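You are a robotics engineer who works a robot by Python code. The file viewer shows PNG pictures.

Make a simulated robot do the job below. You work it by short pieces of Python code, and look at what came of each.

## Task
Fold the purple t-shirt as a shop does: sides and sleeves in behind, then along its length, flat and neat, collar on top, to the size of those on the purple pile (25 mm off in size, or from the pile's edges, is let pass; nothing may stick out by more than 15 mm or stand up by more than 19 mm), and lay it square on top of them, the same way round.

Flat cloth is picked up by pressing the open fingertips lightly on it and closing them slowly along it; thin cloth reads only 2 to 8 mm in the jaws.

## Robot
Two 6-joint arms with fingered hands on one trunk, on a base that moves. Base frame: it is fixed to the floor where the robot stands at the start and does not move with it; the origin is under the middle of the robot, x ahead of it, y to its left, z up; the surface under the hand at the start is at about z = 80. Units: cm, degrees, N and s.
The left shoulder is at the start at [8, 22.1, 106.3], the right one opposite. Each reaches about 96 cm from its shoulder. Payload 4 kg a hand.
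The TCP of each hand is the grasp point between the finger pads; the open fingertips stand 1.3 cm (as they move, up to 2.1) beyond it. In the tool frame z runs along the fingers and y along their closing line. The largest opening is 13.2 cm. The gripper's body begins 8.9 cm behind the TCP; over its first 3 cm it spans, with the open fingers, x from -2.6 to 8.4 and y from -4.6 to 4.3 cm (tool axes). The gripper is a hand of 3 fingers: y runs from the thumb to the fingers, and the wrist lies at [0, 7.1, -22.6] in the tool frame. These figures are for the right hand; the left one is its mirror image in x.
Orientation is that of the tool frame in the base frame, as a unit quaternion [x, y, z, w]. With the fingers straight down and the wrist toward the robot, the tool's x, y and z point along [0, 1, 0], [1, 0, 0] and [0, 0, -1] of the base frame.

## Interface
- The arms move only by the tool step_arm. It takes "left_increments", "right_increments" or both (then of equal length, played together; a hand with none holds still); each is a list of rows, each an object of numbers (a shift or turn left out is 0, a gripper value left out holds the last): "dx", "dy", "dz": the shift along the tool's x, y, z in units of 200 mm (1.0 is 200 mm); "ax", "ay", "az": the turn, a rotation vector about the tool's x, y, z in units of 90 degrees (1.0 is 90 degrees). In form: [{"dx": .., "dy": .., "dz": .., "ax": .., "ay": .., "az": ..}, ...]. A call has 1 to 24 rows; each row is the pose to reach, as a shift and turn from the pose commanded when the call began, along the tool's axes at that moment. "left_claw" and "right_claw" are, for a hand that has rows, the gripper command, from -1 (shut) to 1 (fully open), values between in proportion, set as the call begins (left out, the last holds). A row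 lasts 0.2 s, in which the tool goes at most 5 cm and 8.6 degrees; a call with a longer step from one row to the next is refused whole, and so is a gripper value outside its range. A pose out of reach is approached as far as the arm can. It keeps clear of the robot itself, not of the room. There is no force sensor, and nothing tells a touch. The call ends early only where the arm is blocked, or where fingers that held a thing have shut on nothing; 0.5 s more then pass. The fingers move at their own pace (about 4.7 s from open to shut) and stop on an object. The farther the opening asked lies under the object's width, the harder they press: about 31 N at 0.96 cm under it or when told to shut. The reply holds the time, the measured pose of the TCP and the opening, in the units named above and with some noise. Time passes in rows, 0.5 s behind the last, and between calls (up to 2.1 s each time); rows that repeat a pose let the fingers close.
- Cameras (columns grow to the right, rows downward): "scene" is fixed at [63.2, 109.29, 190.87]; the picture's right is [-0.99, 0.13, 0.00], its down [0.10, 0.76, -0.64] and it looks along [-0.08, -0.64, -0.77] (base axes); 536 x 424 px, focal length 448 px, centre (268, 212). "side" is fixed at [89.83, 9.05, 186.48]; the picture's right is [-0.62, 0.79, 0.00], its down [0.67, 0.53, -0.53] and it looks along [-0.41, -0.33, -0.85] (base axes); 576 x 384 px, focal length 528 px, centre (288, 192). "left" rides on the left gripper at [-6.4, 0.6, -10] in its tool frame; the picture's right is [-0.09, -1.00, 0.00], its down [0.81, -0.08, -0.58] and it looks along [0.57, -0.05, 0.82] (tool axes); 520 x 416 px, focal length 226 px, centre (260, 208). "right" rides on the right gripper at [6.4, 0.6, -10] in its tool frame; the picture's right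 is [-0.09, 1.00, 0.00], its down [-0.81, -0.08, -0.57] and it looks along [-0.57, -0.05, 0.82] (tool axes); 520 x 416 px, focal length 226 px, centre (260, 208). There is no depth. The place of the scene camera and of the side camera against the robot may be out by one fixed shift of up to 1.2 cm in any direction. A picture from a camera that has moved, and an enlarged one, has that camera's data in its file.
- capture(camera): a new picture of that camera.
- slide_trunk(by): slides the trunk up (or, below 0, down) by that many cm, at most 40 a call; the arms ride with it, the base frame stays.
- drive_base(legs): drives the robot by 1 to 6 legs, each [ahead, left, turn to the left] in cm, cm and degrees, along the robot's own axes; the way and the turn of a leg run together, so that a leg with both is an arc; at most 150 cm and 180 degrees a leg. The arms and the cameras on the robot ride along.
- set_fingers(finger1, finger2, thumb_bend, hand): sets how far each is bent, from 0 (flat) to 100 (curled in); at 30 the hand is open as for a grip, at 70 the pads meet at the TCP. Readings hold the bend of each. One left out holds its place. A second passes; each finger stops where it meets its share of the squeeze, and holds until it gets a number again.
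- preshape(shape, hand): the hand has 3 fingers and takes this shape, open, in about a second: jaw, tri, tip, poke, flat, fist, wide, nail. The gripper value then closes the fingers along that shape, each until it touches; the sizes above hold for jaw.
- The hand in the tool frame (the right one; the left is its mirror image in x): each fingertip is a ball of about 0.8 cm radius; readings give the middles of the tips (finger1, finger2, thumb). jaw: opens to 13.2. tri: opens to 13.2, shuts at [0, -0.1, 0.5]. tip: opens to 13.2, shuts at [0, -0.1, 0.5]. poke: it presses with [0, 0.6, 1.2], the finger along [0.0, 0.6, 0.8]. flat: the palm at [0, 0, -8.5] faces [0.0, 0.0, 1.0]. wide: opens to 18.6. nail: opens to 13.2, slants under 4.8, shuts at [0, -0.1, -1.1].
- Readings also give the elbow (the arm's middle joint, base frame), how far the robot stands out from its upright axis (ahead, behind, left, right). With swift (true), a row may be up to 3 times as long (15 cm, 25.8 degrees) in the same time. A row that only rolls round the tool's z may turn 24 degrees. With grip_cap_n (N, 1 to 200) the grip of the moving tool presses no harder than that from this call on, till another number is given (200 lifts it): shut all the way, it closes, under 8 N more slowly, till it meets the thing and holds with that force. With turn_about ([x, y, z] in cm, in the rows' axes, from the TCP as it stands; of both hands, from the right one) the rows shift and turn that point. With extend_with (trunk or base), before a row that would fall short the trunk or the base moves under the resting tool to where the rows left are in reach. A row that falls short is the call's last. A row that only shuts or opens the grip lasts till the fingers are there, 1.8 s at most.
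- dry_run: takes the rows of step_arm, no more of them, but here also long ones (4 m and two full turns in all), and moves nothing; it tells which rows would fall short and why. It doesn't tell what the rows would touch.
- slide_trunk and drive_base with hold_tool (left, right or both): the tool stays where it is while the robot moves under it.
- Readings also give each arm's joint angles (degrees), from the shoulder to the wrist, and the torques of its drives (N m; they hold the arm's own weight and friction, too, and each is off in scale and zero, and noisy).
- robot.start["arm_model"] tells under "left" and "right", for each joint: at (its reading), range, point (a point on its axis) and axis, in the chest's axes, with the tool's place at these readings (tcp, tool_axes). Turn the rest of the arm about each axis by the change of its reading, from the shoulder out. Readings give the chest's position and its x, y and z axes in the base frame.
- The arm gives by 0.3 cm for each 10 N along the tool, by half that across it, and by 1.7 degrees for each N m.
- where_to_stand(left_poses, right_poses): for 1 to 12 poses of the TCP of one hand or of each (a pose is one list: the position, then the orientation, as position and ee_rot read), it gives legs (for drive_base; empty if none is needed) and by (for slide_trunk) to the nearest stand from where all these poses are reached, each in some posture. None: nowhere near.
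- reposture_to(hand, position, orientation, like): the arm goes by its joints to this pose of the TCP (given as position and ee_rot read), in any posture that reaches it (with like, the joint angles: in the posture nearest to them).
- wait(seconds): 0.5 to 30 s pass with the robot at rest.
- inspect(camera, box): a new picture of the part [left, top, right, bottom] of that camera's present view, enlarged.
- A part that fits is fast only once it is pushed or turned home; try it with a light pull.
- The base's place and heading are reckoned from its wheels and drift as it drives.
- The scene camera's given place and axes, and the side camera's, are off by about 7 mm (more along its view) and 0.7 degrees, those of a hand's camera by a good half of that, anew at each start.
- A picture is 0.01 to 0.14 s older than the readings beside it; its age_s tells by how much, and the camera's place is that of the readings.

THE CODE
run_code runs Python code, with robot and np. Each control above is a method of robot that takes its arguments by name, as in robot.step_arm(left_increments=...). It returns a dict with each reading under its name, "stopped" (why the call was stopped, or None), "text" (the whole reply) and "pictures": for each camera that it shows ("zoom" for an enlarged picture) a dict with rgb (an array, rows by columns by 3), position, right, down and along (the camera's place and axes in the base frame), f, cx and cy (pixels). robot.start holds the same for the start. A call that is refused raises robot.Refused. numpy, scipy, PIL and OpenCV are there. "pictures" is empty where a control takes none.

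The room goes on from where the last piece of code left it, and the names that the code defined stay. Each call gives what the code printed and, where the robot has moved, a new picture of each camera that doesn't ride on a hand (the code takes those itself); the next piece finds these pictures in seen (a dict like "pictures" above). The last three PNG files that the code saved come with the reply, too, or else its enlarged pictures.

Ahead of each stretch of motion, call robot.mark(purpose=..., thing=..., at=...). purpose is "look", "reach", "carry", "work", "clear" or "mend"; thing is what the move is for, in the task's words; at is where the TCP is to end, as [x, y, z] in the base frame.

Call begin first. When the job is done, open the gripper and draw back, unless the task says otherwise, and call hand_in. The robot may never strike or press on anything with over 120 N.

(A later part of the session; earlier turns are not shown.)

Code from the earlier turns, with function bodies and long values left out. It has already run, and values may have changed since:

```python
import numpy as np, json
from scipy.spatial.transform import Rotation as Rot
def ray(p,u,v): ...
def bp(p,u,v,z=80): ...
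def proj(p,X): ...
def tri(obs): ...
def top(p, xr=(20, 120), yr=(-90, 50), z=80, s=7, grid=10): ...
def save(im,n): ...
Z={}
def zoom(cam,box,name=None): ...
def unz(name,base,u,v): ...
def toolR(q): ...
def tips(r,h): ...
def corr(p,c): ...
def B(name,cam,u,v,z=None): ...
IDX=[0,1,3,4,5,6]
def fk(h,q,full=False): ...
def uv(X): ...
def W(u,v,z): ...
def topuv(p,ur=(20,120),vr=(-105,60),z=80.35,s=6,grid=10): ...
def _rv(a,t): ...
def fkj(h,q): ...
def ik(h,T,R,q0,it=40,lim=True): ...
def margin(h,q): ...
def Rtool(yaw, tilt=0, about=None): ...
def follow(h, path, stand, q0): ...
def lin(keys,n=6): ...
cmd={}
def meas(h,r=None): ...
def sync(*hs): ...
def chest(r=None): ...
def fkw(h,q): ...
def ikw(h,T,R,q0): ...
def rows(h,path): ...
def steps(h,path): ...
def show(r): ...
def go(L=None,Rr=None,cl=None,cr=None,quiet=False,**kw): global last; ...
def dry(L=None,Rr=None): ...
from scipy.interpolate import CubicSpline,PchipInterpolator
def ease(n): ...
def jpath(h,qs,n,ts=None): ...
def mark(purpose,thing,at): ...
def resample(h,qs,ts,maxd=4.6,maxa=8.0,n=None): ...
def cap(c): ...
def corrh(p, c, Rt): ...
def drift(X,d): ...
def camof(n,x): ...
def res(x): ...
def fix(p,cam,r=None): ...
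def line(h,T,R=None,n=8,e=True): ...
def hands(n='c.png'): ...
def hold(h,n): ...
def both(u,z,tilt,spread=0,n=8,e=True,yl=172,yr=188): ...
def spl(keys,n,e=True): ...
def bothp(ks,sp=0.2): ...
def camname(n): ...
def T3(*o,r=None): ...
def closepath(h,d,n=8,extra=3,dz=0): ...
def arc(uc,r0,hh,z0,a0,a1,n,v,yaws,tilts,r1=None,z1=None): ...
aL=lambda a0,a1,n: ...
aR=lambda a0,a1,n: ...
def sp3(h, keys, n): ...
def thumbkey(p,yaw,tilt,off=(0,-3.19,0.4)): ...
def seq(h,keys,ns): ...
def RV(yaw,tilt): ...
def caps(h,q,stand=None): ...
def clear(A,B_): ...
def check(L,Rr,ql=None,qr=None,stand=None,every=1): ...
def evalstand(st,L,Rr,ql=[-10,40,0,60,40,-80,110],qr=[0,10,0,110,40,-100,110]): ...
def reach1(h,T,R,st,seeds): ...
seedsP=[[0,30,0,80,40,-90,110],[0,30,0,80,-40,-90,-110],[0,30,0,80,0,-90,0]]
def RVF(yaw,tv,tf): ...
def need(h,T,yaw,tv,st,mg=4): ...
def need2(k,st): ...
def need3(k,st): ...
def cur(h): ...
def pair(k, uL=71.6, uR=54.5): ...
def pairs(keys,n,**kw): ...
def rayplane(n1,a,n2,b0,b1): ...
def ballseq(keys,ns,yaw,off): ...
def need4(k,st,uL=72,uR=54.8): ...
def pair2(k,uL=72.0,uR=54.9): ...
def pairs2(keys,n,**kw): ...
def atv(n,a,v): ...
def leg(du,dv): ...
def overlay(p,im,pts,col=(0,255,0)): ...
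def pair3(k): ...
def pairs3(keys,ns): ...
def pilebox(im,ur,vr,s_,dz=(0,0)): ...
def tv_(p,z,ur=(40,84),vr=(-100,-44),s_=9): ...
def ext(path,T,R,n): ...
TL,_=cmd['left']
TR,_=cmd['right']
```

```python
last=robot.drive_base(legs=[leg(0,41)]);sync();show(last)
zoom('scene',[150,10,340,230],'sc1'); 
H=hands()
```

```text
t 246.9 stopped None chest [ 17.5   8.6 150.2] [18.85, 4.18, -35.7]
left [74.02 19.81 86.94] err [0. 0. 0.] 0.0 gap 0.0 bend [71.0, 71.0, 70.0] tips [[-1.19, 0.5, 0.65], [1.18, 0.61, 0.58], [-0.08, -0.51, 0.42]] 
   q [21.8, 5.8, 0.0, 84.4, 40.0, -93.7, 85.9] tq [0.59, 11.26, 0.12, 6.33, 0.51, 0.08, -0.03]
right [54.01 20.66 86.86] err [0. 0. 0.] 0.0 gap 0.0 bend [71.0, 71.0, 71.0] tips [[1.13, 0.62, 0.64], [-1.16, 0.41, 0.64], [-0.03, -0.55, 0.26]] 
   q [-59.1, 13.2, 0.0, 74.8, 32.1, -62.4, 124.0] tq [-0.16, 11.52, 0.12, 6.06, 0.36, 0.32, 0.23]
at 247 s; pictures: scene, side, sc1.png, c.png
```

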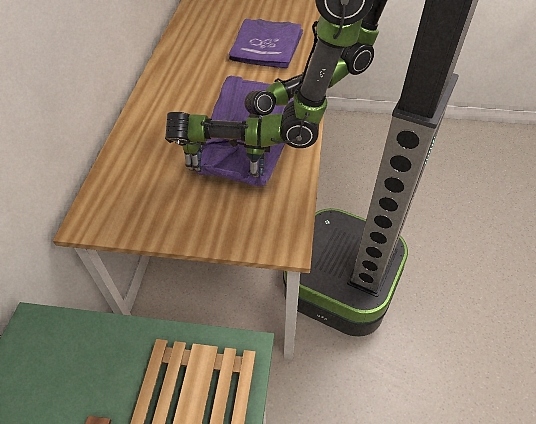

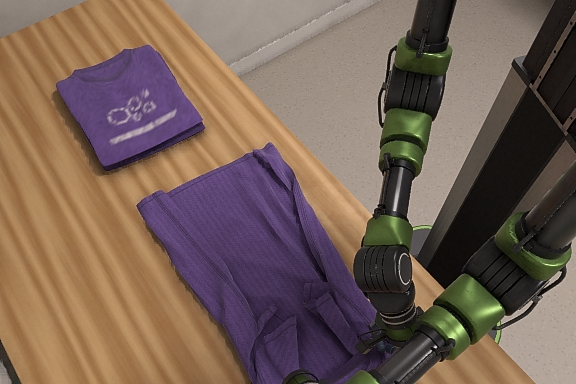

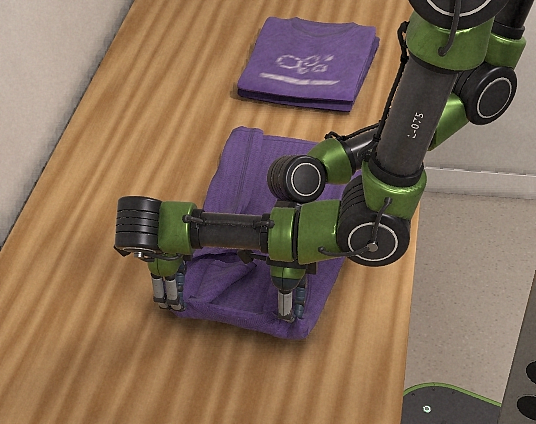

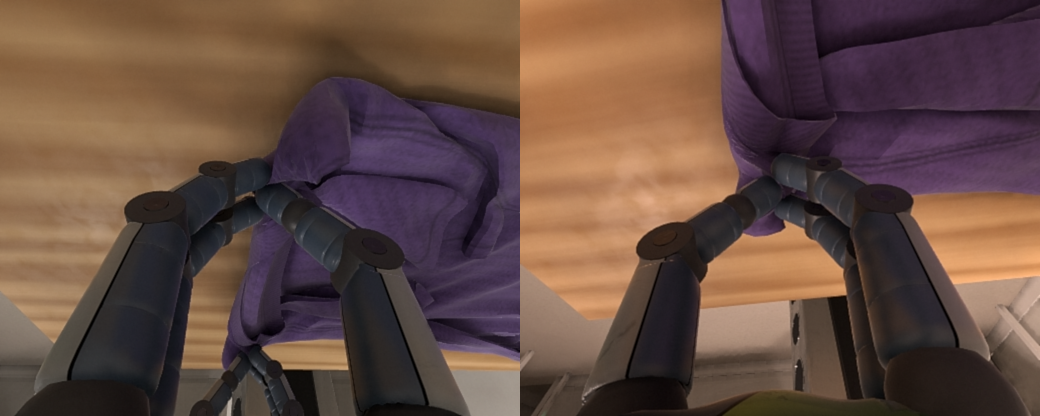

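```python
TL,_=cmd['left'];TR,_=cmd['right']
L=line('left',TL+[0.3,1.5,-4.0],n=4);Rr=line('right',TR+[0.0,1.2,-3.9],n=4)
check(L,Rr,every=3)
go(L=L,Rr=Rr)
H=hands(); zoom('scene',[170,130,290,210],'sc2');
```

```text
[74.1 20.1 86.1] [ 22.   6.  82.  40. -93.  85.] 0.0 [-59.  14.  72.  33. -61. 123.] 0.0 clr 1.7 elb [ 41.  27. 113.] [ 27.  -7. 115.]
[74.3 21.3 82.9] [ 24.   8.  75.  40. -89.  80.] 0.0 [-60.  16.  64.  34. -55. 120.] 0.0 clr 2.0 elb [ 41.  27. 114.] [ 28.  -6. 115.]
t 248.1 stopped None chest [ 17.5   8.7 150.2] [18.84, 4.18, -35.7]
left [74.29 21.36 82.97] err [-0.02  0.05  0.03] 0.1 gap 0.0 bend [71.0, 71.0, 70.0] tips [[-1.19, 0.5, 0.65], [1.25, 0.47, 0.59], [-0.08, -0.51, 0.42]] 
   q [23.9, 7.5, 0.0, 75.7, 39.7, -89.5, 79.8] tq [0.12, 12.5, -0.29, 6.24, 0.43, 0.22, -0.08]
right [54.04 21.9  83.01] err [0.03 0.04 0.05] 0.0 gap 0.0 bend [71.0, 71.0, 71.0] tips [[1.13, 0.62, 0.64], [-1.16, 0.41, 0.64], [-0.03, -0.55, 0.26]] 
   q [-60.2, 16.0, 0.0, 64.3, 34.1, -55.3, 120.2] tq [-0.4, 11.45, 0.71, 5.01, 0.43, 0.13, 0.18]
at 249 s; pictures: scene, side, c.png, sc2.png
```

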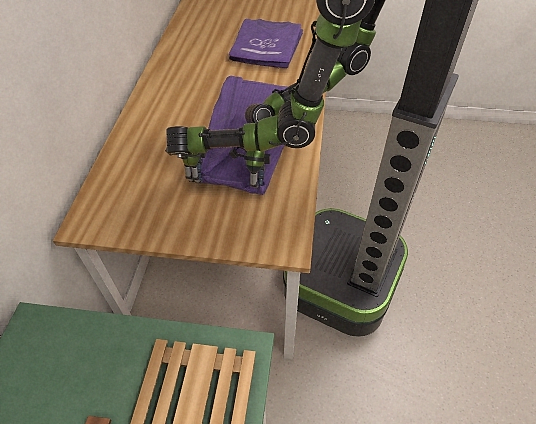

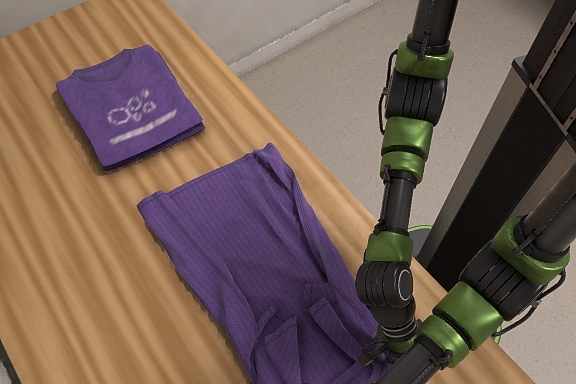

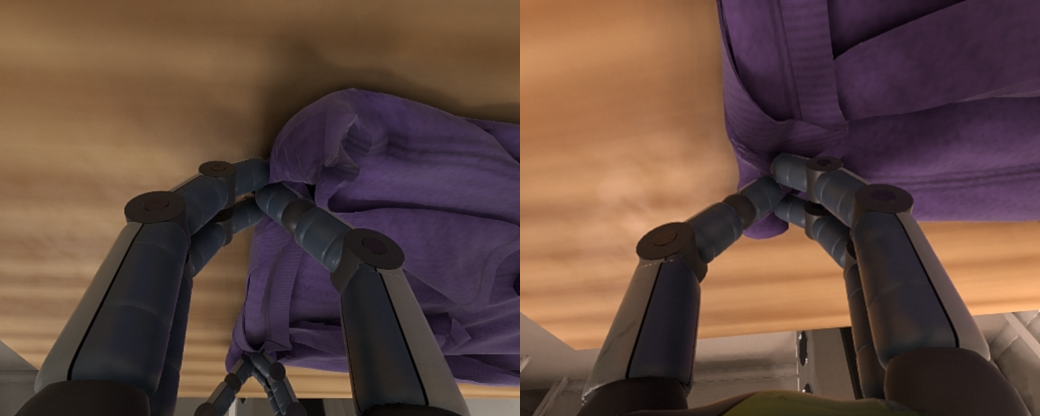

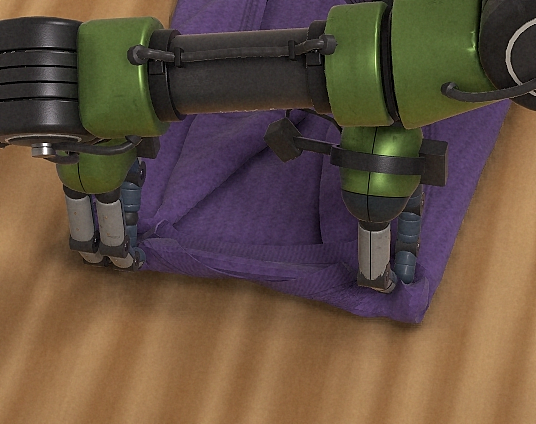

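```python
mark('clear','purple t-shirt',(64,19,87))
TL,RL=cmd['left'];TR,RR=cmd['right']
L=line('left',TL+[0,0.8,0],n=4);Rr=line('right',TR+[0,0.8,0],n=4)
L=ext(L,TL+[0,-1.5,4.5],RL,4);Rr=ext(Rr,TR+[-0.3,-1.5,4.5],RR,4)
go(L=L,Rr=Rr,cl=-0.55,cr=-0.55)
H=hands(); zoom('scene',[170,130,290,210],'sc2');
```

```text
t 251.1 stopped None chest [ 17.5   8.7 150.2] [18.84, 4.18, -35.7]
left [74.25 19.88 87.43] err [-0.06  0.07 -0.01] 0.0 gap 3.25 bend [61.0, 61.0, 60.0] tips [[-1.21, 2.28, 0.5], [1.13, 2.36, 0.48], [0.06, -2.44, 0.44]] 
   q [21.8, 6.2, 0.0, 84.9, 40.0, -94.2, 86.4] tq [-0.08, 11.37, -0.16, 6.57, 0.63, -0.07, 0.08]
right [53.71 20.4  87.45] err [-0.    0.03 -0.01] 0.1 gap 3.09 bend [61.0, 61.0, 61.0] tips [[1.15, 2.26, 0.47], [-1.16, 2.4, 0.5], [-0.01, -2.44, 0.38]] 
   q [-59.0, 12.3, 0.0, 76.9, 31.8, -63.5, 124.6] tq [1.27, 10.67, 0.16, 6.11, 0.18, 0.17, 0.17]
at 251 s; pictures: scene, side, c.png, sc2.png
```

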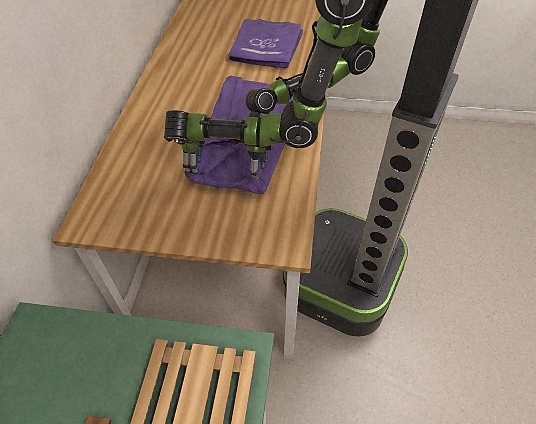

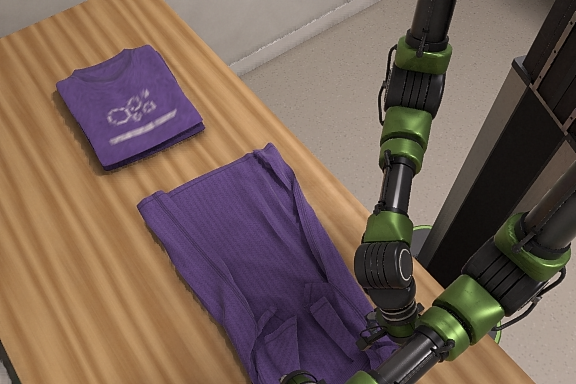

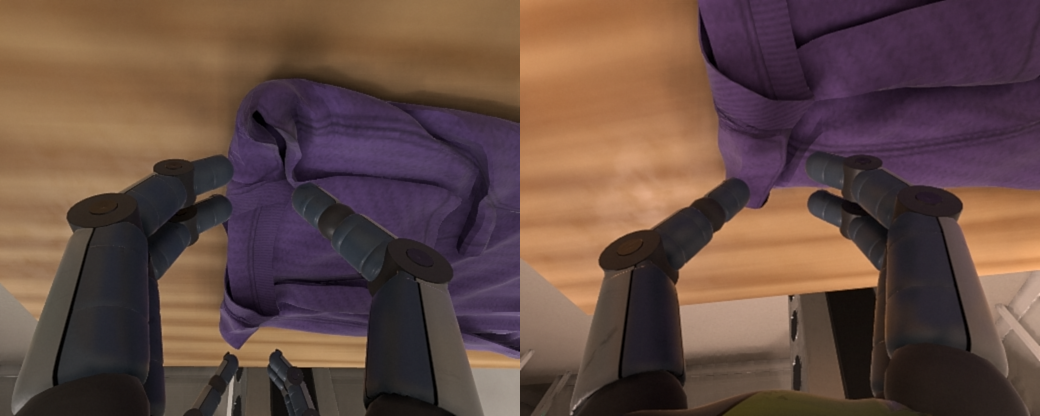

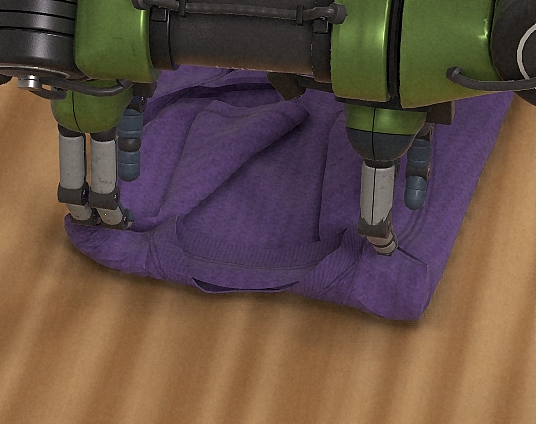

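```python
zoom('left',[200,60,380,360],'l1'); zoom('right',[160,0,400,220],'r1');zoom('scene',[180,160,275,200],'sc2');
```

```text
at 251 s; pictures: l1.png, r1.png, sc2.png
```

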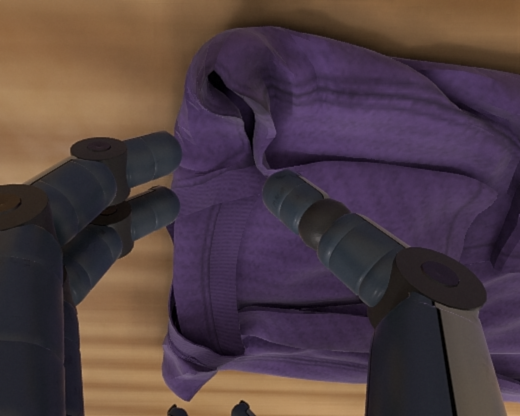

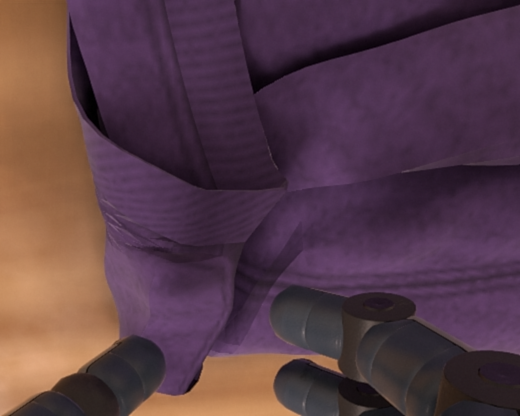

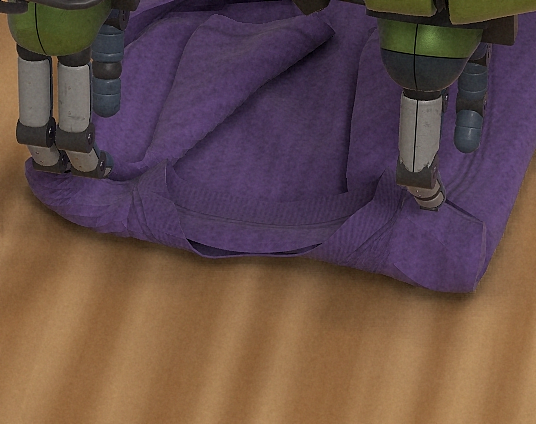

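```python
print('near tip',T3(('r1',285,186),('l1',243,355),('sc2',388,170)))
print('far tip',T3(('l1',263,178),('sc2',167,159)))
print('near rib base',T3(('r1',243,243),('sc2',403,197)))
print('far rib base',T3(('l1',253,168),('sc2',140,178)))
print('near corner',T3(('r1',185,393),('l1',188,398),('sc2',484,222)))
print('fold',T3(('r1',85,125),('sc2',318,246)))
```

```text
near tip (array([56.88, 17.74, 83.52]), array([0.5 , 0.26, 0.4 ]))
far tip (array([70.91, 16.81, 80.96]), array([0.51, 0.51]))
near rib base (array([55.53, 19.13, 82.47]), array([0.11, 0.11]))
far rib base (array([71.99, 17.87, 80.84]), array([0.05, 0.05]))
near corner (array([50.38, 22.21, 84.06]), array([0.38, 0.16, 0.34]))
fold (array([59.86, 23.42, 82.26]), array([0.02, 0.02]))
at 251 s; pictures: none, as the robot has not moved
```

```python
print(seedsP)
zoom('side',[120,120,420,384],'sd1')
a=topuv(fix(Z['sd1'],'side'),ur=(33,90),vr=(-50,30),z=81,s=10,grid=5);save(a,'t.png')
qL0=np.array(last['left_joint angles']);qR0=np.array(last['right_joint angles'])
for zc in(126,135,145,150):
  st=(12,-10,zc,0)
  for h,T,yaw,q0 in(('left',(64,20,82),170,qL0),('left',(58,5,82),170,qL0),('left',(52,5,102),170,qL0),('right',(44,-37,82),190,qR0),('right',(52,-37,98),190,qR0),('right',(76,-37,82),190,qR0)):
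    (q,e,_),=follow(h,[(T,Rtool(yaw))],st,q0)
    print(zc,h,T,q[IDX].round(),round(e,1))
```

```text
[[0, 30, 0, 80, 40, -90, 110], [0, 30, 0, 80, -40, -90, -110], [0, 30, 0, 80, 0, -90, 0]]
126 left (64, 20, 82) [ 14.   6. 117.  15. -86. 160.] 0.0
126 left (58, 5, 82) [-10.  -4. 128.  -0. -84. 172.] 4.6
126 left (52, 5, 102) [ -14.   19.  147.   -4. -115.  172.] 10.1
126 right (44, -37, 82) [ 19. -26. 146.  18. -84. 155.] 0.0
126 right (52, -37, 98) [  13.   10.  147.   17. -115.  171.] 3.3
126 right (76, -37, 82) [  7.  22.  95.  11. -78. 164.] 0.0
135 left (64, 20, 82) [ 14.   1. 106.  16. -71. 156.] 0.0
135 left (58, 5, 82) [-11.  -9. 117.  -0. -68. 172.] 4.7
135 left (52, 5, 102) [ -13.    1.  147.   -2. -108.  172.] 5.3
135 right (44, -37, 82) [ 19. -31. 133.  20. -68. 149.] 0.0
135 right (52, -37, 98) [  13.   -5.  144.   15. -101.  164.] 0.0
135 right (76, -37, 82) [  7.  18.  84.  12. -65. 162.] 0.0
145 left (64, 20, 82) [ 14.   0.  91.  18. -55. 150.] 0.0
145 left (58, 5, 82) [-11. -10. 101.  -0. -52. 172.] 4.7
145 left (52, 5, 102) [-13. -12. 138.  -2. -86. 172.] 5.7
145 right (44, -37, 82) [ 19. -30. 116.  23. -52. 142.] 0.0
145 right (52, -37, 98) [ 13. -15. 133.  15. -81. 159.] 0.0
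145 right (76, -37, 82) [  7.  19.  67.  15. -48. 157.] 0.0
150 left (64, 20, 82) [ 14.   2.  81.  21. -47. 147.] 0.0
150 left (58, 5, 82) [-11.  -8.  91.  -0. -43. 172.] 4.8
150 left (52, 5, 102) [-13. -15. 132.  -2. -76. 172.] 5.9
150 right (44, -37, 82) [ 19. -28. 107.  26. -45. 137.] 0.0
150 right (52, -37, 98) [ 14. -17. 126.  16. -72. 157.] 0.0
150 right (76, -37, 82) [  7.  22.  54.  18. -38. 153.] 0.0
at 251 s; pictures: sd1.png, t.png
```

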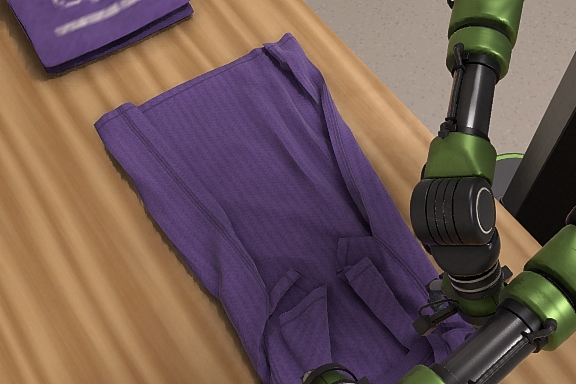

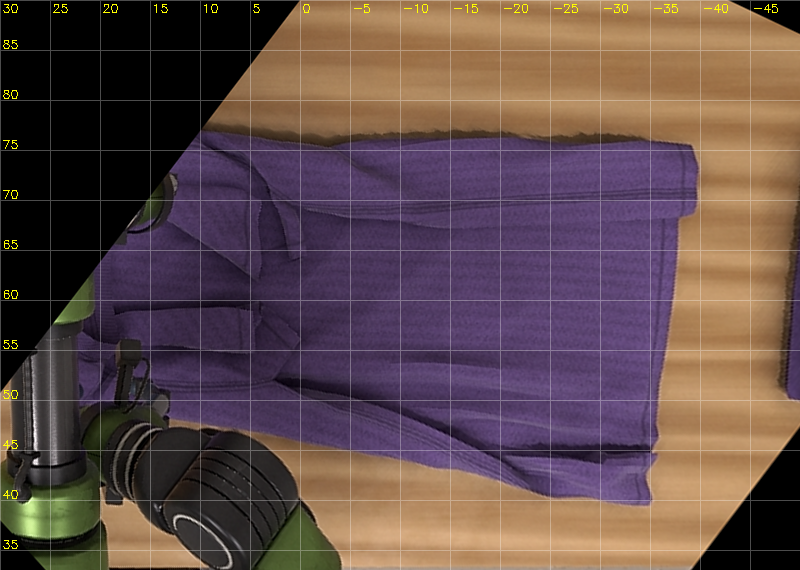

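```python
P00=robot.start['pictures'];print(P00.keys())
a=topuv(fix(P00['scene'],'scene'),ur=(28,115),vr=(-50,50),z=80.4,s=9,grid=5)
b=topuv(fix(P00['side'],'side'),ur=(28,115),vr=(-50,50),z=80.4,s=9,grid=5)
save(a,'t.png');save(b,'t2.png')
```

```text
dict_keys(['scene', 'right', 'left', 'side'])
at 251 s; pictures: t.png, t2.png
```

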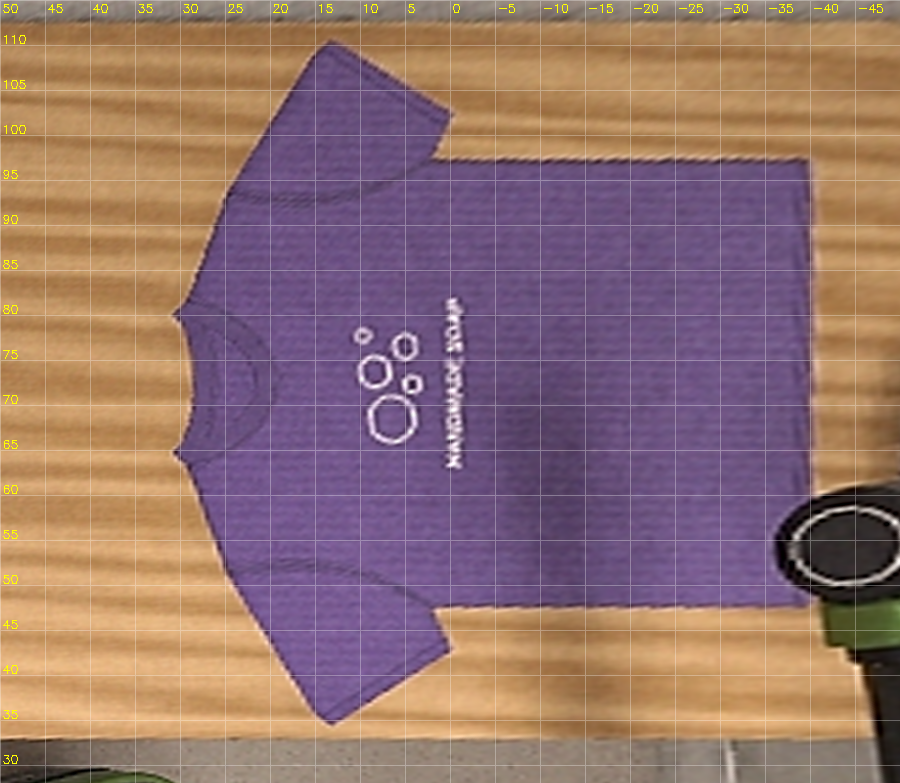

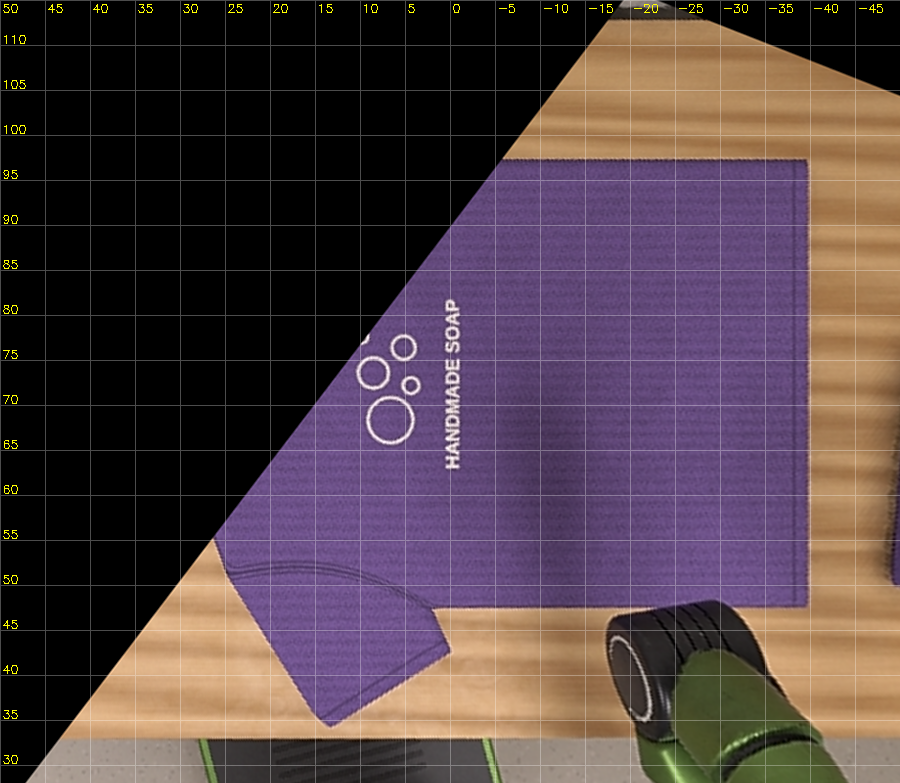

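```python
def kseq(keys,ns):
    # keys (u,v,z,yaw,tv,tf)
    k=np.array(keys,float);ts=np.r_[0,np.cumsum(ns)];f=PchipInterpolator(ts,k)
    return [(f(t)[:3],RVF(*f(t)[3:6])) for t in range(1,ts[-1]+1)]
def cur6(h):
    T,R=cmd[h];z=R[:,2]
    from scipy.optimize import least_squares as ls
    y0=np.degrees(np.arctan2(R[1,1],R[0,1]))
    if h=='right' and y0<90:y0+=360
    s_=ls(lambda a:Rot.from_matrix(RVF(*a).T@R).as_rotvec(),[y0,0,0]);return tuple(T)+tuple(s_.x)
print(np.round(cur6('left'),1),np.round(cur6('right'),1))
Rs=RVF(1,15,0);off=np.array([-1.2,7.4,0.5])
Th=np.array([71.2,17.8,85.8])-Rs@off;print(Th,Th+Rs@np.array([0,-7.5,0.4]),Th+Rs@np.array([1.2,7.4,.5]))
L=kseq([cur6('left'),(71,20,89,55,5,0),tuple(Th)+(1,15,0)],[7,11])
Rr=kseq([cur6('right'),(50,9,90,268,0,3),(47,-3,92,270,0,8)],[6,8]);Rr+= [Rr[-1]]*4
ql,qr=check(L,Rr,every=2)
L2=[(np.array([71.2,v_,82])-Rs@off,Rs) for v_ in(17.8,22,26,30)]
check(L2,[Rr[-1]]*4,ql,qr)
```

```text
[74.3 19.8 87.4 85.2  0.1  0. ] [ 53.7  20.4  87.5 265.4   0.1   0.1]
[63.78018417 18.96359677 86.00585327] [56.28132645 18.73363618 85.65336056] [71.15811422 20.11786891 85.1789289 ]
[73.9 19.9 87.8] [ 22.   7.  84.  40. -97.  83.] 0.0 [-57.   9.  81.  32. -66. 123.] 0.0 clr 4.1 elb [ 41.  27. 113.] [ 25.  -9. 114.]
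[73.  20.  88.5] [  23.    7.   85.   41. -103.   77.] 0.0 [-54.   4.  90.  33. -70. 121.] 0.0 clr 7.7 elb [ 41.  27. 113.] [ 22. -11. 113.]
[72.  20.  88.9] [  23.    7.   85.   41. -109.   70.] 0.0 [-51.  -1.  97.  34. -73. 118.] 0.0 clr 10.5 elb [ 41.  27. 113.] [ 19. -13. 113.]
[71. 20. 89.] [  23.    7.   86.   40. -115.   62.] 0.0 [-47.  -5. 102.  35. -76. 114.] 0.0 clr 13.1 elb [ 41.  27. 113.] [ 17. -15. 112.]
[70.4 20.  89. ] [  23.    7.   86.   39. -115.   58.] 1.3 [-45.  -7. 105.  35. -77. 112.] 0.0 clr 14.3 elb [ 41.  27. 113.] [ 16. -15. 112.]
[69.9 20.  88.9] [  23.    6.   86.   38. -115.   53.] 2.8 [-43.  -9. 107.  36. -78. 110.] 0.0 clr 15.5 elb [ 41.  27. 113.] [ 15. -16. 113.]
[69.3 19.9 88.8] [  23.    6.   86.   36. -115.   49.] 4.2 [-40. -11. 109.  36. -80. 107.] 0.0 clr 16.8 elb [ 40.  27. 113.] [ 14. -16. 113.]
[68.7 19.8 88.6] [  22.    6.   86.   35. -115.   44.] 5.6 [-38. -12. 111.  37. -81. 105.] 0.0 clr 18.0 elb [ 40.  27. 113.] [ 13. -16. 113.]
[68.  19.8 88.4] [  22.    5.   86.   33. -115.   39.] 6.8 [-36. -14. 112.  37. -82. 103.] 0.0 clr 19.1 elb [ 40.  27. 113.] [ 12. -16. 113.]
[67.4 19.7 88.2] [  22.    5.   87.   31. -115.   33.] 7.8 [-33. -15. 113.  38. -83. 100.] 0.0 clr 20.3 elb [ 39.  27. 113.] [ 11. -16. 113.]
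[66.7 19.5 87.8] [  21.    4.   87.   28. -115.   28.] 8.6 [-31. -16. 115.  38. -84.  98.] 0.0 clr 21.3 elb [ 39.  26. 113.] [ 10. -16. 113.]
[66.  19.4 87.5] [  21.    3.   87.   26. -115.   22.] 9.2 [-31. -16. 115.  38. -84.  98.] 0.0 clr 21.2 elb [ 39.  26. 113.] [ 10. -16. 113.]
[65.3 19.3 87. ] [  20.    3.   88.   23. -115.   16.] 9.5 [-31. -16. 115.  38. -84.  98.] 0.0 clr 21.0 elb [ 38.  26. 113.] [ 10. -16. 113.]
[64.5 19.1 86.6] [  20.    2.   88.   20. -115.   10.] 9.4 [-31. -16. 115.  38. -84.  98.] 0.0 clr 20.8 elb [ 37.  26. 113.] [ 10. -16. 113.]
[63.8 19.  86. ] [  19.    1.   88.   17. -115.    3.] 9.0 [-31. -16. 115.  38. -84.  98.] 0.0 clr 20.5 elb [ 37.  26. 113.] [ 10. -16. 113.]
[63.8 19.  82.2] [  19.    2.   80.   16. -115.    1.] 4.2 [-31. -16. 115.  38. -84.  98.] 0.0 clr 20.0 elb [ 38.  26. 113.] [ 10. -16. 113.]
[63.8 23.2 82.2] [  25.    2.   80.   11. -115.   -6.] 5.3 [-31. -16. 115.  38. -84.  98.] 0.0 clr 21.7 elb [ 38.  27. 113.] [ 10. -16. 113.]
[63.8 27.2 82.2] [  31.    3.   79.    6. -115.  -13.] 5.8 [-31. -16. 115.  38. -84.  98.] 0.0 clr 22.6 elb [ 38.  27. 113.] [ 10. -16. 113.]
[63.8 31.2 82.2] [  37.    4.   77.    2. -115.  -20.] 5.9 [-31. -16. 115.  38. -84.  98.] 0.0 clr 23.3 elb [ 39.  28. 113.] [ 10. -16. 113.]
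at 251 s; pictures: none, as the robot has not moved
```

```python
oL=np.array([0.06,-2.44,0.44]);oR=np.array([0,2.33,0.49])
for tvv in(-15,-25):
  for uL,uR in((71.5,55.2),(72,54.5)):
    print(tvv,uL,uR)
    Rl=RVF(86,tvv,0);Rr_=RVF(266,tvv,0)
    L2=[(np.array([uL,v_,82])-Rl@oL,Rl) for v_ in(17.8,23,28)]
    R2_=[(np.array([uR,v_+1.2,82.5])-Rr_@oR,Rr_) for v_ in(17.8,23,28)]
    check(L2,R2_)
```

```text
-15 71.5 55.2
[71.7 20.  83.1] [ 13.   4.  82.  25. -85.  92.] 0.0 [-52.  13.  65.  56. -55. 101.] 0.0 clr 3.1 elb [ 39.  26. 113.] [ 27.  -9. 114.]
[71.7 25.2 83.1] [ 21.   3.  83.  25. -89.  85.] 0.0 [-58.  18.  57.  56. -49. 103.] 0.0 clr 2.6 elb [ 38.  26. 113.] [ 29.  -6. 116.]
[71.7 30.2 83.1] [ 28.   4.  82.  24. -92.  79.] 0.0 [-62.  25.  46.  58. -44. 102.] 0.0 clr 0.8 elb [ 39.  27. 113.] [ 31.  -2. 118.]
-15 72 54.5
[72.2 20.  83.1] [ 13.   4.  81.  25. -85.  92.] 0.0 [-53.  12.  66.  55. -55. 102.] 0.0 clr 4.3 elb [ 39.  26. 113.] [ 26.  -9. 114.]
[72.2 25.2 83.1] [ 21.   4.  82.  25. -89.  85.] 0.0 [-58.  17.  59.  56. -49. 104.] 0.0 clr 2.8 elb [ 39.  26. 113.] [ 28.  -6. 115.]
[72.2 30.2 83.1] [ 28.   4.  81.  24. -91.  79.] 0.0 [-63.  24.  48.  57. -44. 103.] 0.0 clr 0.8 elb [ 39.  27. 113.] [ 31.  -2. 117.]
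-25 71.5 55.2
[71.7 19.8 83.4] [  7.   5.  81.  15. -85.  99.] 0.0 [-48.  11.  63.  70. -56.  89.] 0.0 clr 3.1 elb [ 39.  25. 113.] [ 26. -10. 114.]
[71.7 25.  83.4] [ 15.   3.  83.  15. -87.  92.] 0.0 [-54.  16.  56.  72. -51.  89.] 0.0 clr 3.1 elb [ 39.  26. 113.] [ 28.  -7. 115.]
[71.7 30.  83.4] [ 22.   3.  83.  15. -89.  85.] 0.0 [-59.  22.  47.  75. -45.  87.] 0.0 clr 2.8 elb [ 38.  26. 113.] [ 31.  -4. 117.]
-25 72 54.5
[72.2 19.8 83.4] [  7.   6.  80.  15. -85.  99.] 0.0 [-49.  10.  65.  70. -56.  90.] 0.0 clr 4.3 elb [ 40.  25. 113.] [ 26. -10. 114.]
[72.2 25.  83.4] [ 15.   4.  82.  15. -87.  92.] 0.0 [-55.  15.  58.  71. -50.  90.] 0.0 clr 4.3 elb [ 39.  26. 113.] [ 28.  -7. 115.]
[72.2 30.  83.4] [ 22.   4.  82.  15. -89.  85.] 0.0 [-60.  21.  49.  74. -45.  88.] 0.0 clr 3.0 elb [ 39.  26. 113.] [ 30.  -4. 117.]
at 251 s; pictures: none, as the robot has not moved
```

```python
mark('mend','purple t-shirt',(71.5,30,83))
Rl=RVF(86,-22,0);Rr_=RVF(266,-22,0)
bL=lambda u,v,z:np.array([u,v,z])-Rl@oL
bR=lambda u,v,z:np.array([u,v,z])-Rr_@oR
L=ext(line('left',bL(71.4,17.6,84.8),Rl,5),bL(71.3,17.6,82.3),Rl,3)
Rr=ext(line('right',bR(55.1,18.6,85.3),Rr_,5),bR(55.1,18.6,82.9),Rr_,3)
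check(L,Rr,every=2)
go(L=L,Rr=Rr)
H=hands(); zoom('scene',[180,150,275,205],'sc2');
```

```text
[73.9 19.8 87.2] [ 20.   6.  85.  37. -93.  88.] 0.0 [-57.  12.  77.  36. -62. 121.] 0.0 clr 2.7 elb [ 40.  26. 113.] [ 26.  -8. 114.]
[72.6 19.7 86.6] [ 14.   4.  87.  26. -91.  94.] 0.0 [-53.  10.  75.  50. -59. 110.] 0.0 clr 4.3 elb [ 39.  26. 113.] [ 25.  -9. 114.]
[71.6 19.7 86.1] [  9.   4.  87.  18. -89.  99.] 0.0 [-49.   9.  72.  62. -59.  99.] 0.0 clr 3.1 elb [ 39.  25. 113.] [ 25. -10. 114.]
[71.6 19.7 84.4] [  9.   4.  84.  18. -87.  98.] 0.0 [-49.  10.  68.  64. -57.  95.] 0.0 clr 3.1 elb [ 39.  25. 113.] [ 26. -10. 114.]
[71.5 19.7 83.6] [  9.   4.  82.  18. -85.  98.] 0.0 [-49.  11.  66.  65. -57.  94.] 0.0 clr 3.0 elb [ 39.  25. 113.] [ 26. -10. 114.]
t 253.5 stopped None chest [ 17.5   8.7 150.2] [18.85, 4.18, -35.7]
left [71.56 19.77 83.6 ] err [ 0.03  0.08 -0.02] 0.2 gap 3.25 bend [61.0, 61.0, 60.0] tips [[-1.21, 2.28, 0.5], [1.13, 2.36, 0.48], [0.06, -2.44, 0.44]] 
   q [8.8, 3.7, 0.0, 83.1, 18.1, -85.6, 97.4] tq [0.16, 10.68, -0.24, 6.06, 0.2, 0.21, 0.0]
right [55.24 20.55 84.25] err [-0.02 -0.02  0.02] 0.1 gap 3.09 bend [61.0, 61.0, 61.0] tips [[1.15, 2.26, 0.47], [-1.16, 2.4, 0.5], [-0.01, -2.44, 0.38]] 
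   q [-49.4, 10.4, 0.0, 66.6, 64.7, -56.5, 94.5] tq [1.23, 9.89, 0.26, 5.3, 0.53, 0.07, 0.07]
at 254 s; pictures: scene, side, c.png, sc2.png
```

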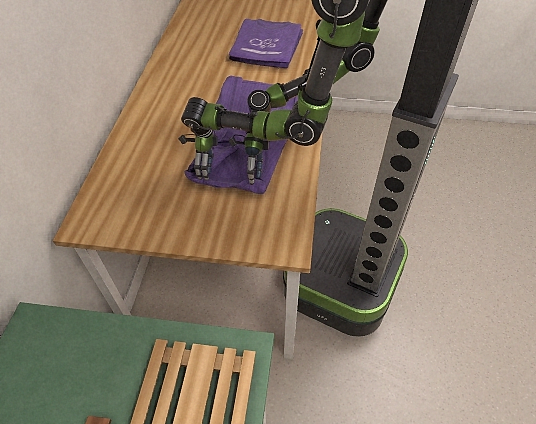

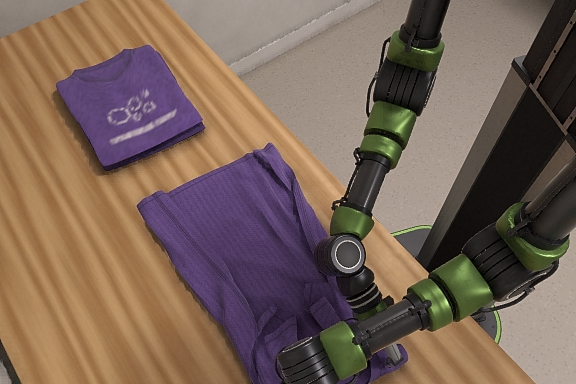

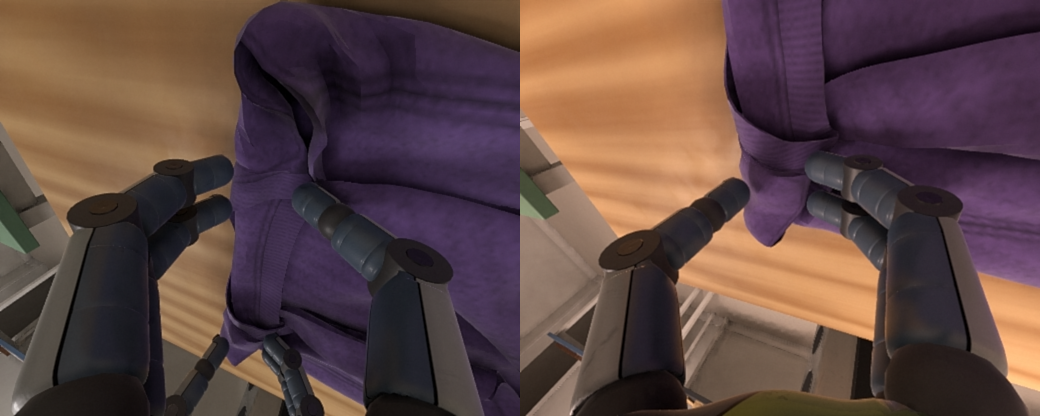

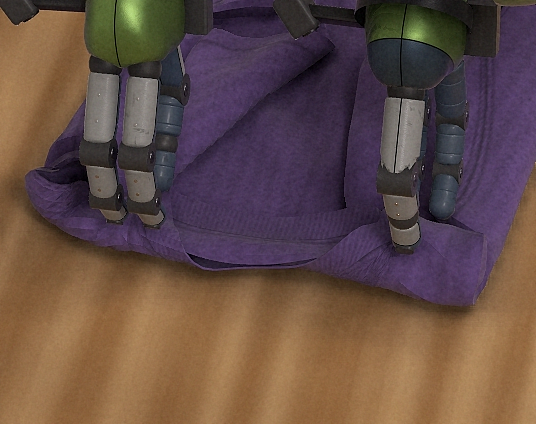

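```python
L=ballseq([(71.3,17.6,82.3,-22),(71.3,18.0,81.95,-22),(71.6,23,81.8,-22),(71.9,28.5,81.5,-22)],[2,5,5],86,oL)
Rr=ballseq([(55.1,18.6,82.9,-22),(55.4,19.0,82.5,-22),(55.6,24,82.1,-22),(55.6,29.3,81.6,-22)],[2,5,5],266,oR)
check(L,Rr,every=4)
go(L=L,Rr=Rr)
H=hands(); zoom('scene',[170,150,275,215],'sc2');
```

```text
[71.5 19.8 83.4] [  9.   4.  82.  18. -85.  97.] 0.0 [-49.  11.  65.  65. -56.  93.] 0.0 clr 2.9 elb [ 39.  25. 113.] [ 26. -10. 114.]
[71.7 22.7 83.2] [ 13.   4.  82.  18. -86.  93.] 0.0 [-52.  15.  59.  67. -53.  93.] 0.0 clr 2.7 elb [ 39.  26. 113.] [ 28.  -8. 115.]
[72.  27.2 83. ] [ 20.   3.  82.  18. -88.  87.] 0.0 [-57.  20.  51.  69. -47.  91.] 0.0 clr 3.0 elb [ 39.  26. 113.] [ 30.  -5. 116.]
[72.1 30.6 82.8] [ 24.   4.  81.  18. -89.  82.] 0.0 [-60.  25.  42.  73. -44.  87.] 0.0 clr 2.8 elb [ 39.  27. 113.] [ 32.  -3. 118.]
t 256.7 stopped None chest [ 17.5   8.8 150.2] [18.85, 4.18, -35.7]
left [72.11 30.61 82.76] err [-0.02  0.02 -0.06] 0.2 gap 3.25 bend [61.0, 61.0, 60.0] tips [[-1.21, 2.28, 0.5], [1.13, 2.36, 0.48], [0.06, -2.44, 0.44]] 
   q [24.4, 3.5, 0.0, 82.0, 17.8, -89.2, 82.2] tq [0.22, 9.81, -0.42, 6.87, 0.07, 0.07, 0.14]
right [55.74 31.29 82.96] err [-0.02  0.02  0.03] 0.2 gap 3.04 bend [61.0, 61.0, 61.0] tips [[1.15, 2.26, 0.47], [-1.16, 2.4, 0.5], [-0.01, -2.44, 0.38]] 
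   q [-60.1, 24.6, 0.0, 43.5, 71.7, -43.7, 88.7] tq [-0.29, 13.5, 0.47, 5.03, 0.4, -0.1, 0.11]
at 257 s; pictures: scene, side, c.png, sc2.png
```

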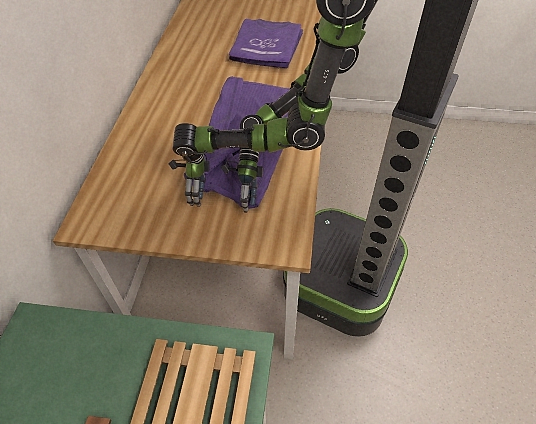

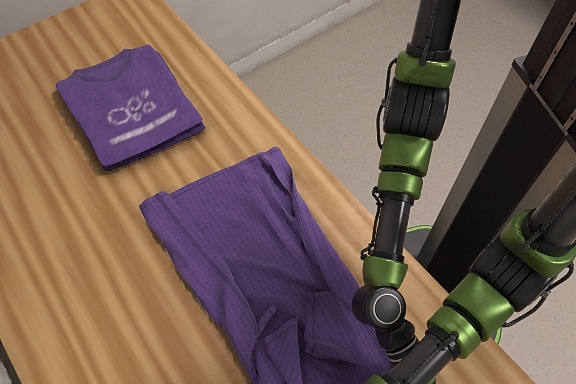

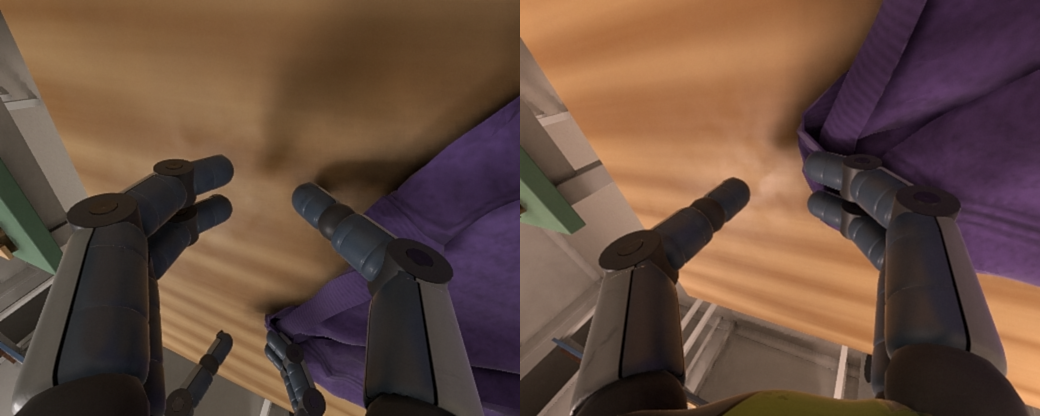

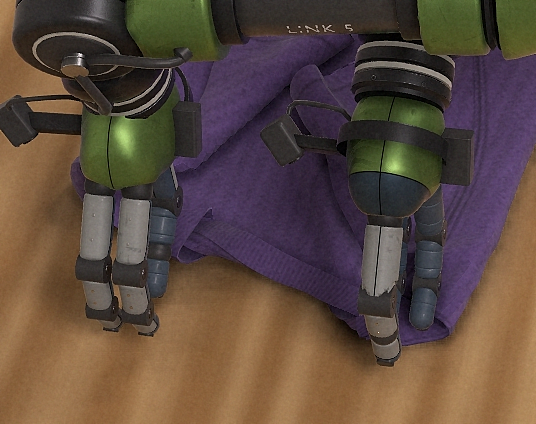

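```python
c_l=cur6('left');c_r=cur6('right')
L=kseq([c_l,(72.6,30,86,86,-20,0),(76,21,92,86,-5,0)],[3,6])
Rr=kseq([c_r,(55.7,31.3,86.5,266,-20,0),(52,21,92,266,-5,3)],[3,6])
check(L,Rr,every=3)
go(L=L,Rr=Rr)
H=hands(); zoom('scene',[170,135,285,215],'sc2');
```

```text
[72.2 30.5 83.9] [ 24.   4.  83.  18. -91.  83.] 0.0 [-60.  23.  47.  69. -45.  93.] 0.0 clr 2.3 elb [ 39.  27. 113.] [ 31.  -3. 117.]
[72.9 29.4 87. ] [ 24.   4.  88.  21. -96.  85.] 0.0 [-61.  21.  59.  57. -49. 107.] 0.0 clr 0.5 elb [ 39.  27. 113.] [ 30.  -4. 116.]
[74.5 25.3 90.1] [ 23.   6.  90.  28. -99.  89.] 0.0 [-60.  13.  77.  43. -57. 120.] 0.0 clr 0.9 elb [ 41.  27. 113.] [ 26.  -7. 115.]
[76. 21. 92.] [ 21.   9.  90.  35. -99.  92.] 0.0 [-60.   7.  90.  34. -65. 126.] 0.0 clr 2.0 elb [ 42.  26. 114.] [ 23.  -9. 113.]
t 258.6 stopped None chest [ 17.5   8.8 150.2] [18.84, 4.18, -35.7]
left [74.16 26.17 89.54] err [-1.84  5.17 -2.46] 8.4 gap 3.25 bend [61.0, 61.0, 60.0] tips [[-1.21, 2.28, 0.5], [1.13, 2.36, 0.48], [0.06, -2.44, 0.44]] 
   q [23.0, 5.7, 0.0, 90.6, 26.8, -99.3, 87.9] tq [0.93, 10.58, 0.37, 6.66, 0.34, 0.08, 0.03]
right [54.36 27.69 89.74] err [ 2.36  6.69 -2.26] 8.9 gap 3.04 bend [61.0, 61.0, 61.0] tips [[1.15, 2.26, 0.47], [-1.16, 2.4, 0.5], [-0.01, -2.44, 0.38]] 
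   q [-60.7, 15.0, 0.0, 73.2, 45.6, -54.9, 117.5] tq [0.33, 12.72, -0.21, 6.14, 0.34, 0.13, 0.19]
at 259 s; pictures: scene, side, c.png, sc2.png
```

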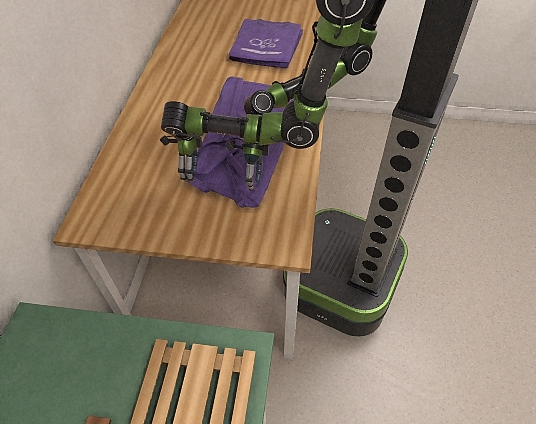

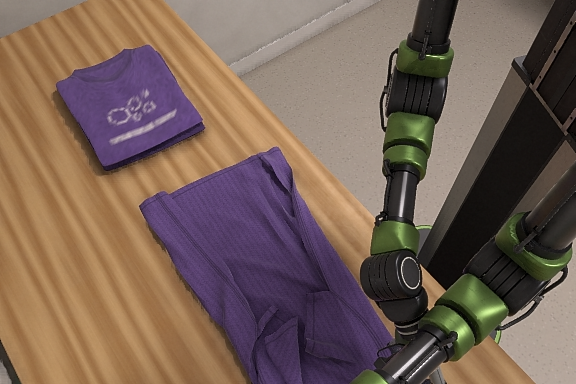

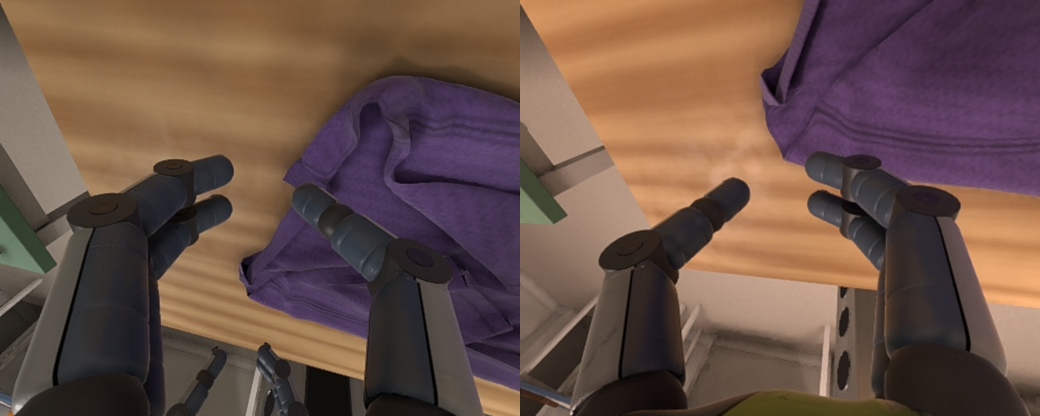

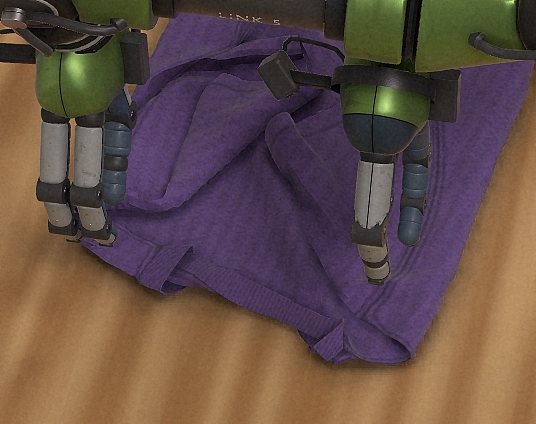

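```python
sync()
def safe(L=None,Rr=None,**kw):
    a={}
    if L is not None:a['left_increments']=rows('left',L)
    if Rr is not None:a['right_increments']=rows('right',Rr)
    r=robot.dry_run(**a)
    if 'every row is in reach' not in r['text']:
        print('NOT RUN:',r['text']);return None
    r=go(L=L,Rr=Rr,**kw)
    for h in('left','right'):
        if np.linalg.norm(meas(h)[0]-cmd[h][0])>1.0: print('FELL SHORT',h);sync()
    return r
mark('reach','purple t-shirt',(64,6,82.5))
c_l=cur6('left');c_r=cur6('right')
L=kseq([c_l,(74,20,92,86,-10,0),(72,10,93,86,0,0)],[3,5])
Rr=kseq([c_r,(51,17,92,266,-10,3),(46,-2,93,268,0,8)],[3,5])
check(L,Rr,every=2)
safe(L=L,Rr=Rr)
H=hands(); zoom('scene',[170,110,300,215],'sc2');
```

```text
[74.1 24.1 90.6] [ 21.   6.  92.  28. -99.  91.] 0.0 [-59.  10.  82.  44. -59. 119.] 0.0 clr 2.0 elb [ 40.  26. 113.] [ 25.  -8. 114.]
[74. 20. 92.] [ 16.   6.  94.  30. -99.  96.] 0.0 [-54.   1.  96.  41. -66. 119.] 0.0 clr 5.1 elb [ 40.  26. 113.] [ 20. -12. 113.]
[73.5 16.  92.6] [ 13.   6.  95.  33. -97. 100.] 0.0 [-47.  -7. 106.  40. -73. 115.] 0.0 clr 9.2 elb [ 40.  25. 113.] [ 16. -15. 113.]
[72.6 12.  93. ] [  9.   5.  96.  37. -94. 103.] 0.0 [-39. -15. 114.  38. -79. 107.] 0.0 clr 14.4 elb [ 39.  25. 113.] [ 11. -16. 113.]
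[72. 10. 93.] [  8.   4.  96.  39. -92. 104.] 0.0 [-33. -18. 117.  37. -82. 102.] 0.0 clr 17.2 elb [ 39.  25. 113.] [  9. -16. 113.]
t 260.8 stopped None chest [ 17.4   8.6 150.2] [18.84, 4.18, -35.7]
left [72.04  9.96 93.08] err [ 0.04 -0.04  0.08] 0.2 gap 3.25 bend [61.0, 61.0, 60.0] tips [[-1.21, 2.28, 0.5], [1.13, 2.36, 0.48], [0.06, -2.44, 0.44]] 
   q [7.9, 4.2, 0.0, 96.6, 39.3, -92.2, 104.0] tq [-0.01, 10.16, 0.01, 6.62, 0.67, 0.17, 0.01]
right [45.91 -2.09 93.09] err [-0.09 -0.09  0.09] 0.3 gap 3.04 bend [61.0, 61.0, 61.0] tips [[1.15, 2.26, 0.47], [-1.16, 2.4, 0.5], [-0.01, -2.44, 0.38]] 
   q [-33.4, -18.1, 0.0, 117.8, 37.5, -82.4, 102.2] tq [0.19, 1.83, -0.46, 5.93, 0.38, 0.3, 0.23]
at 261 s; pictures: scene, side, c.png, sc2.png
```

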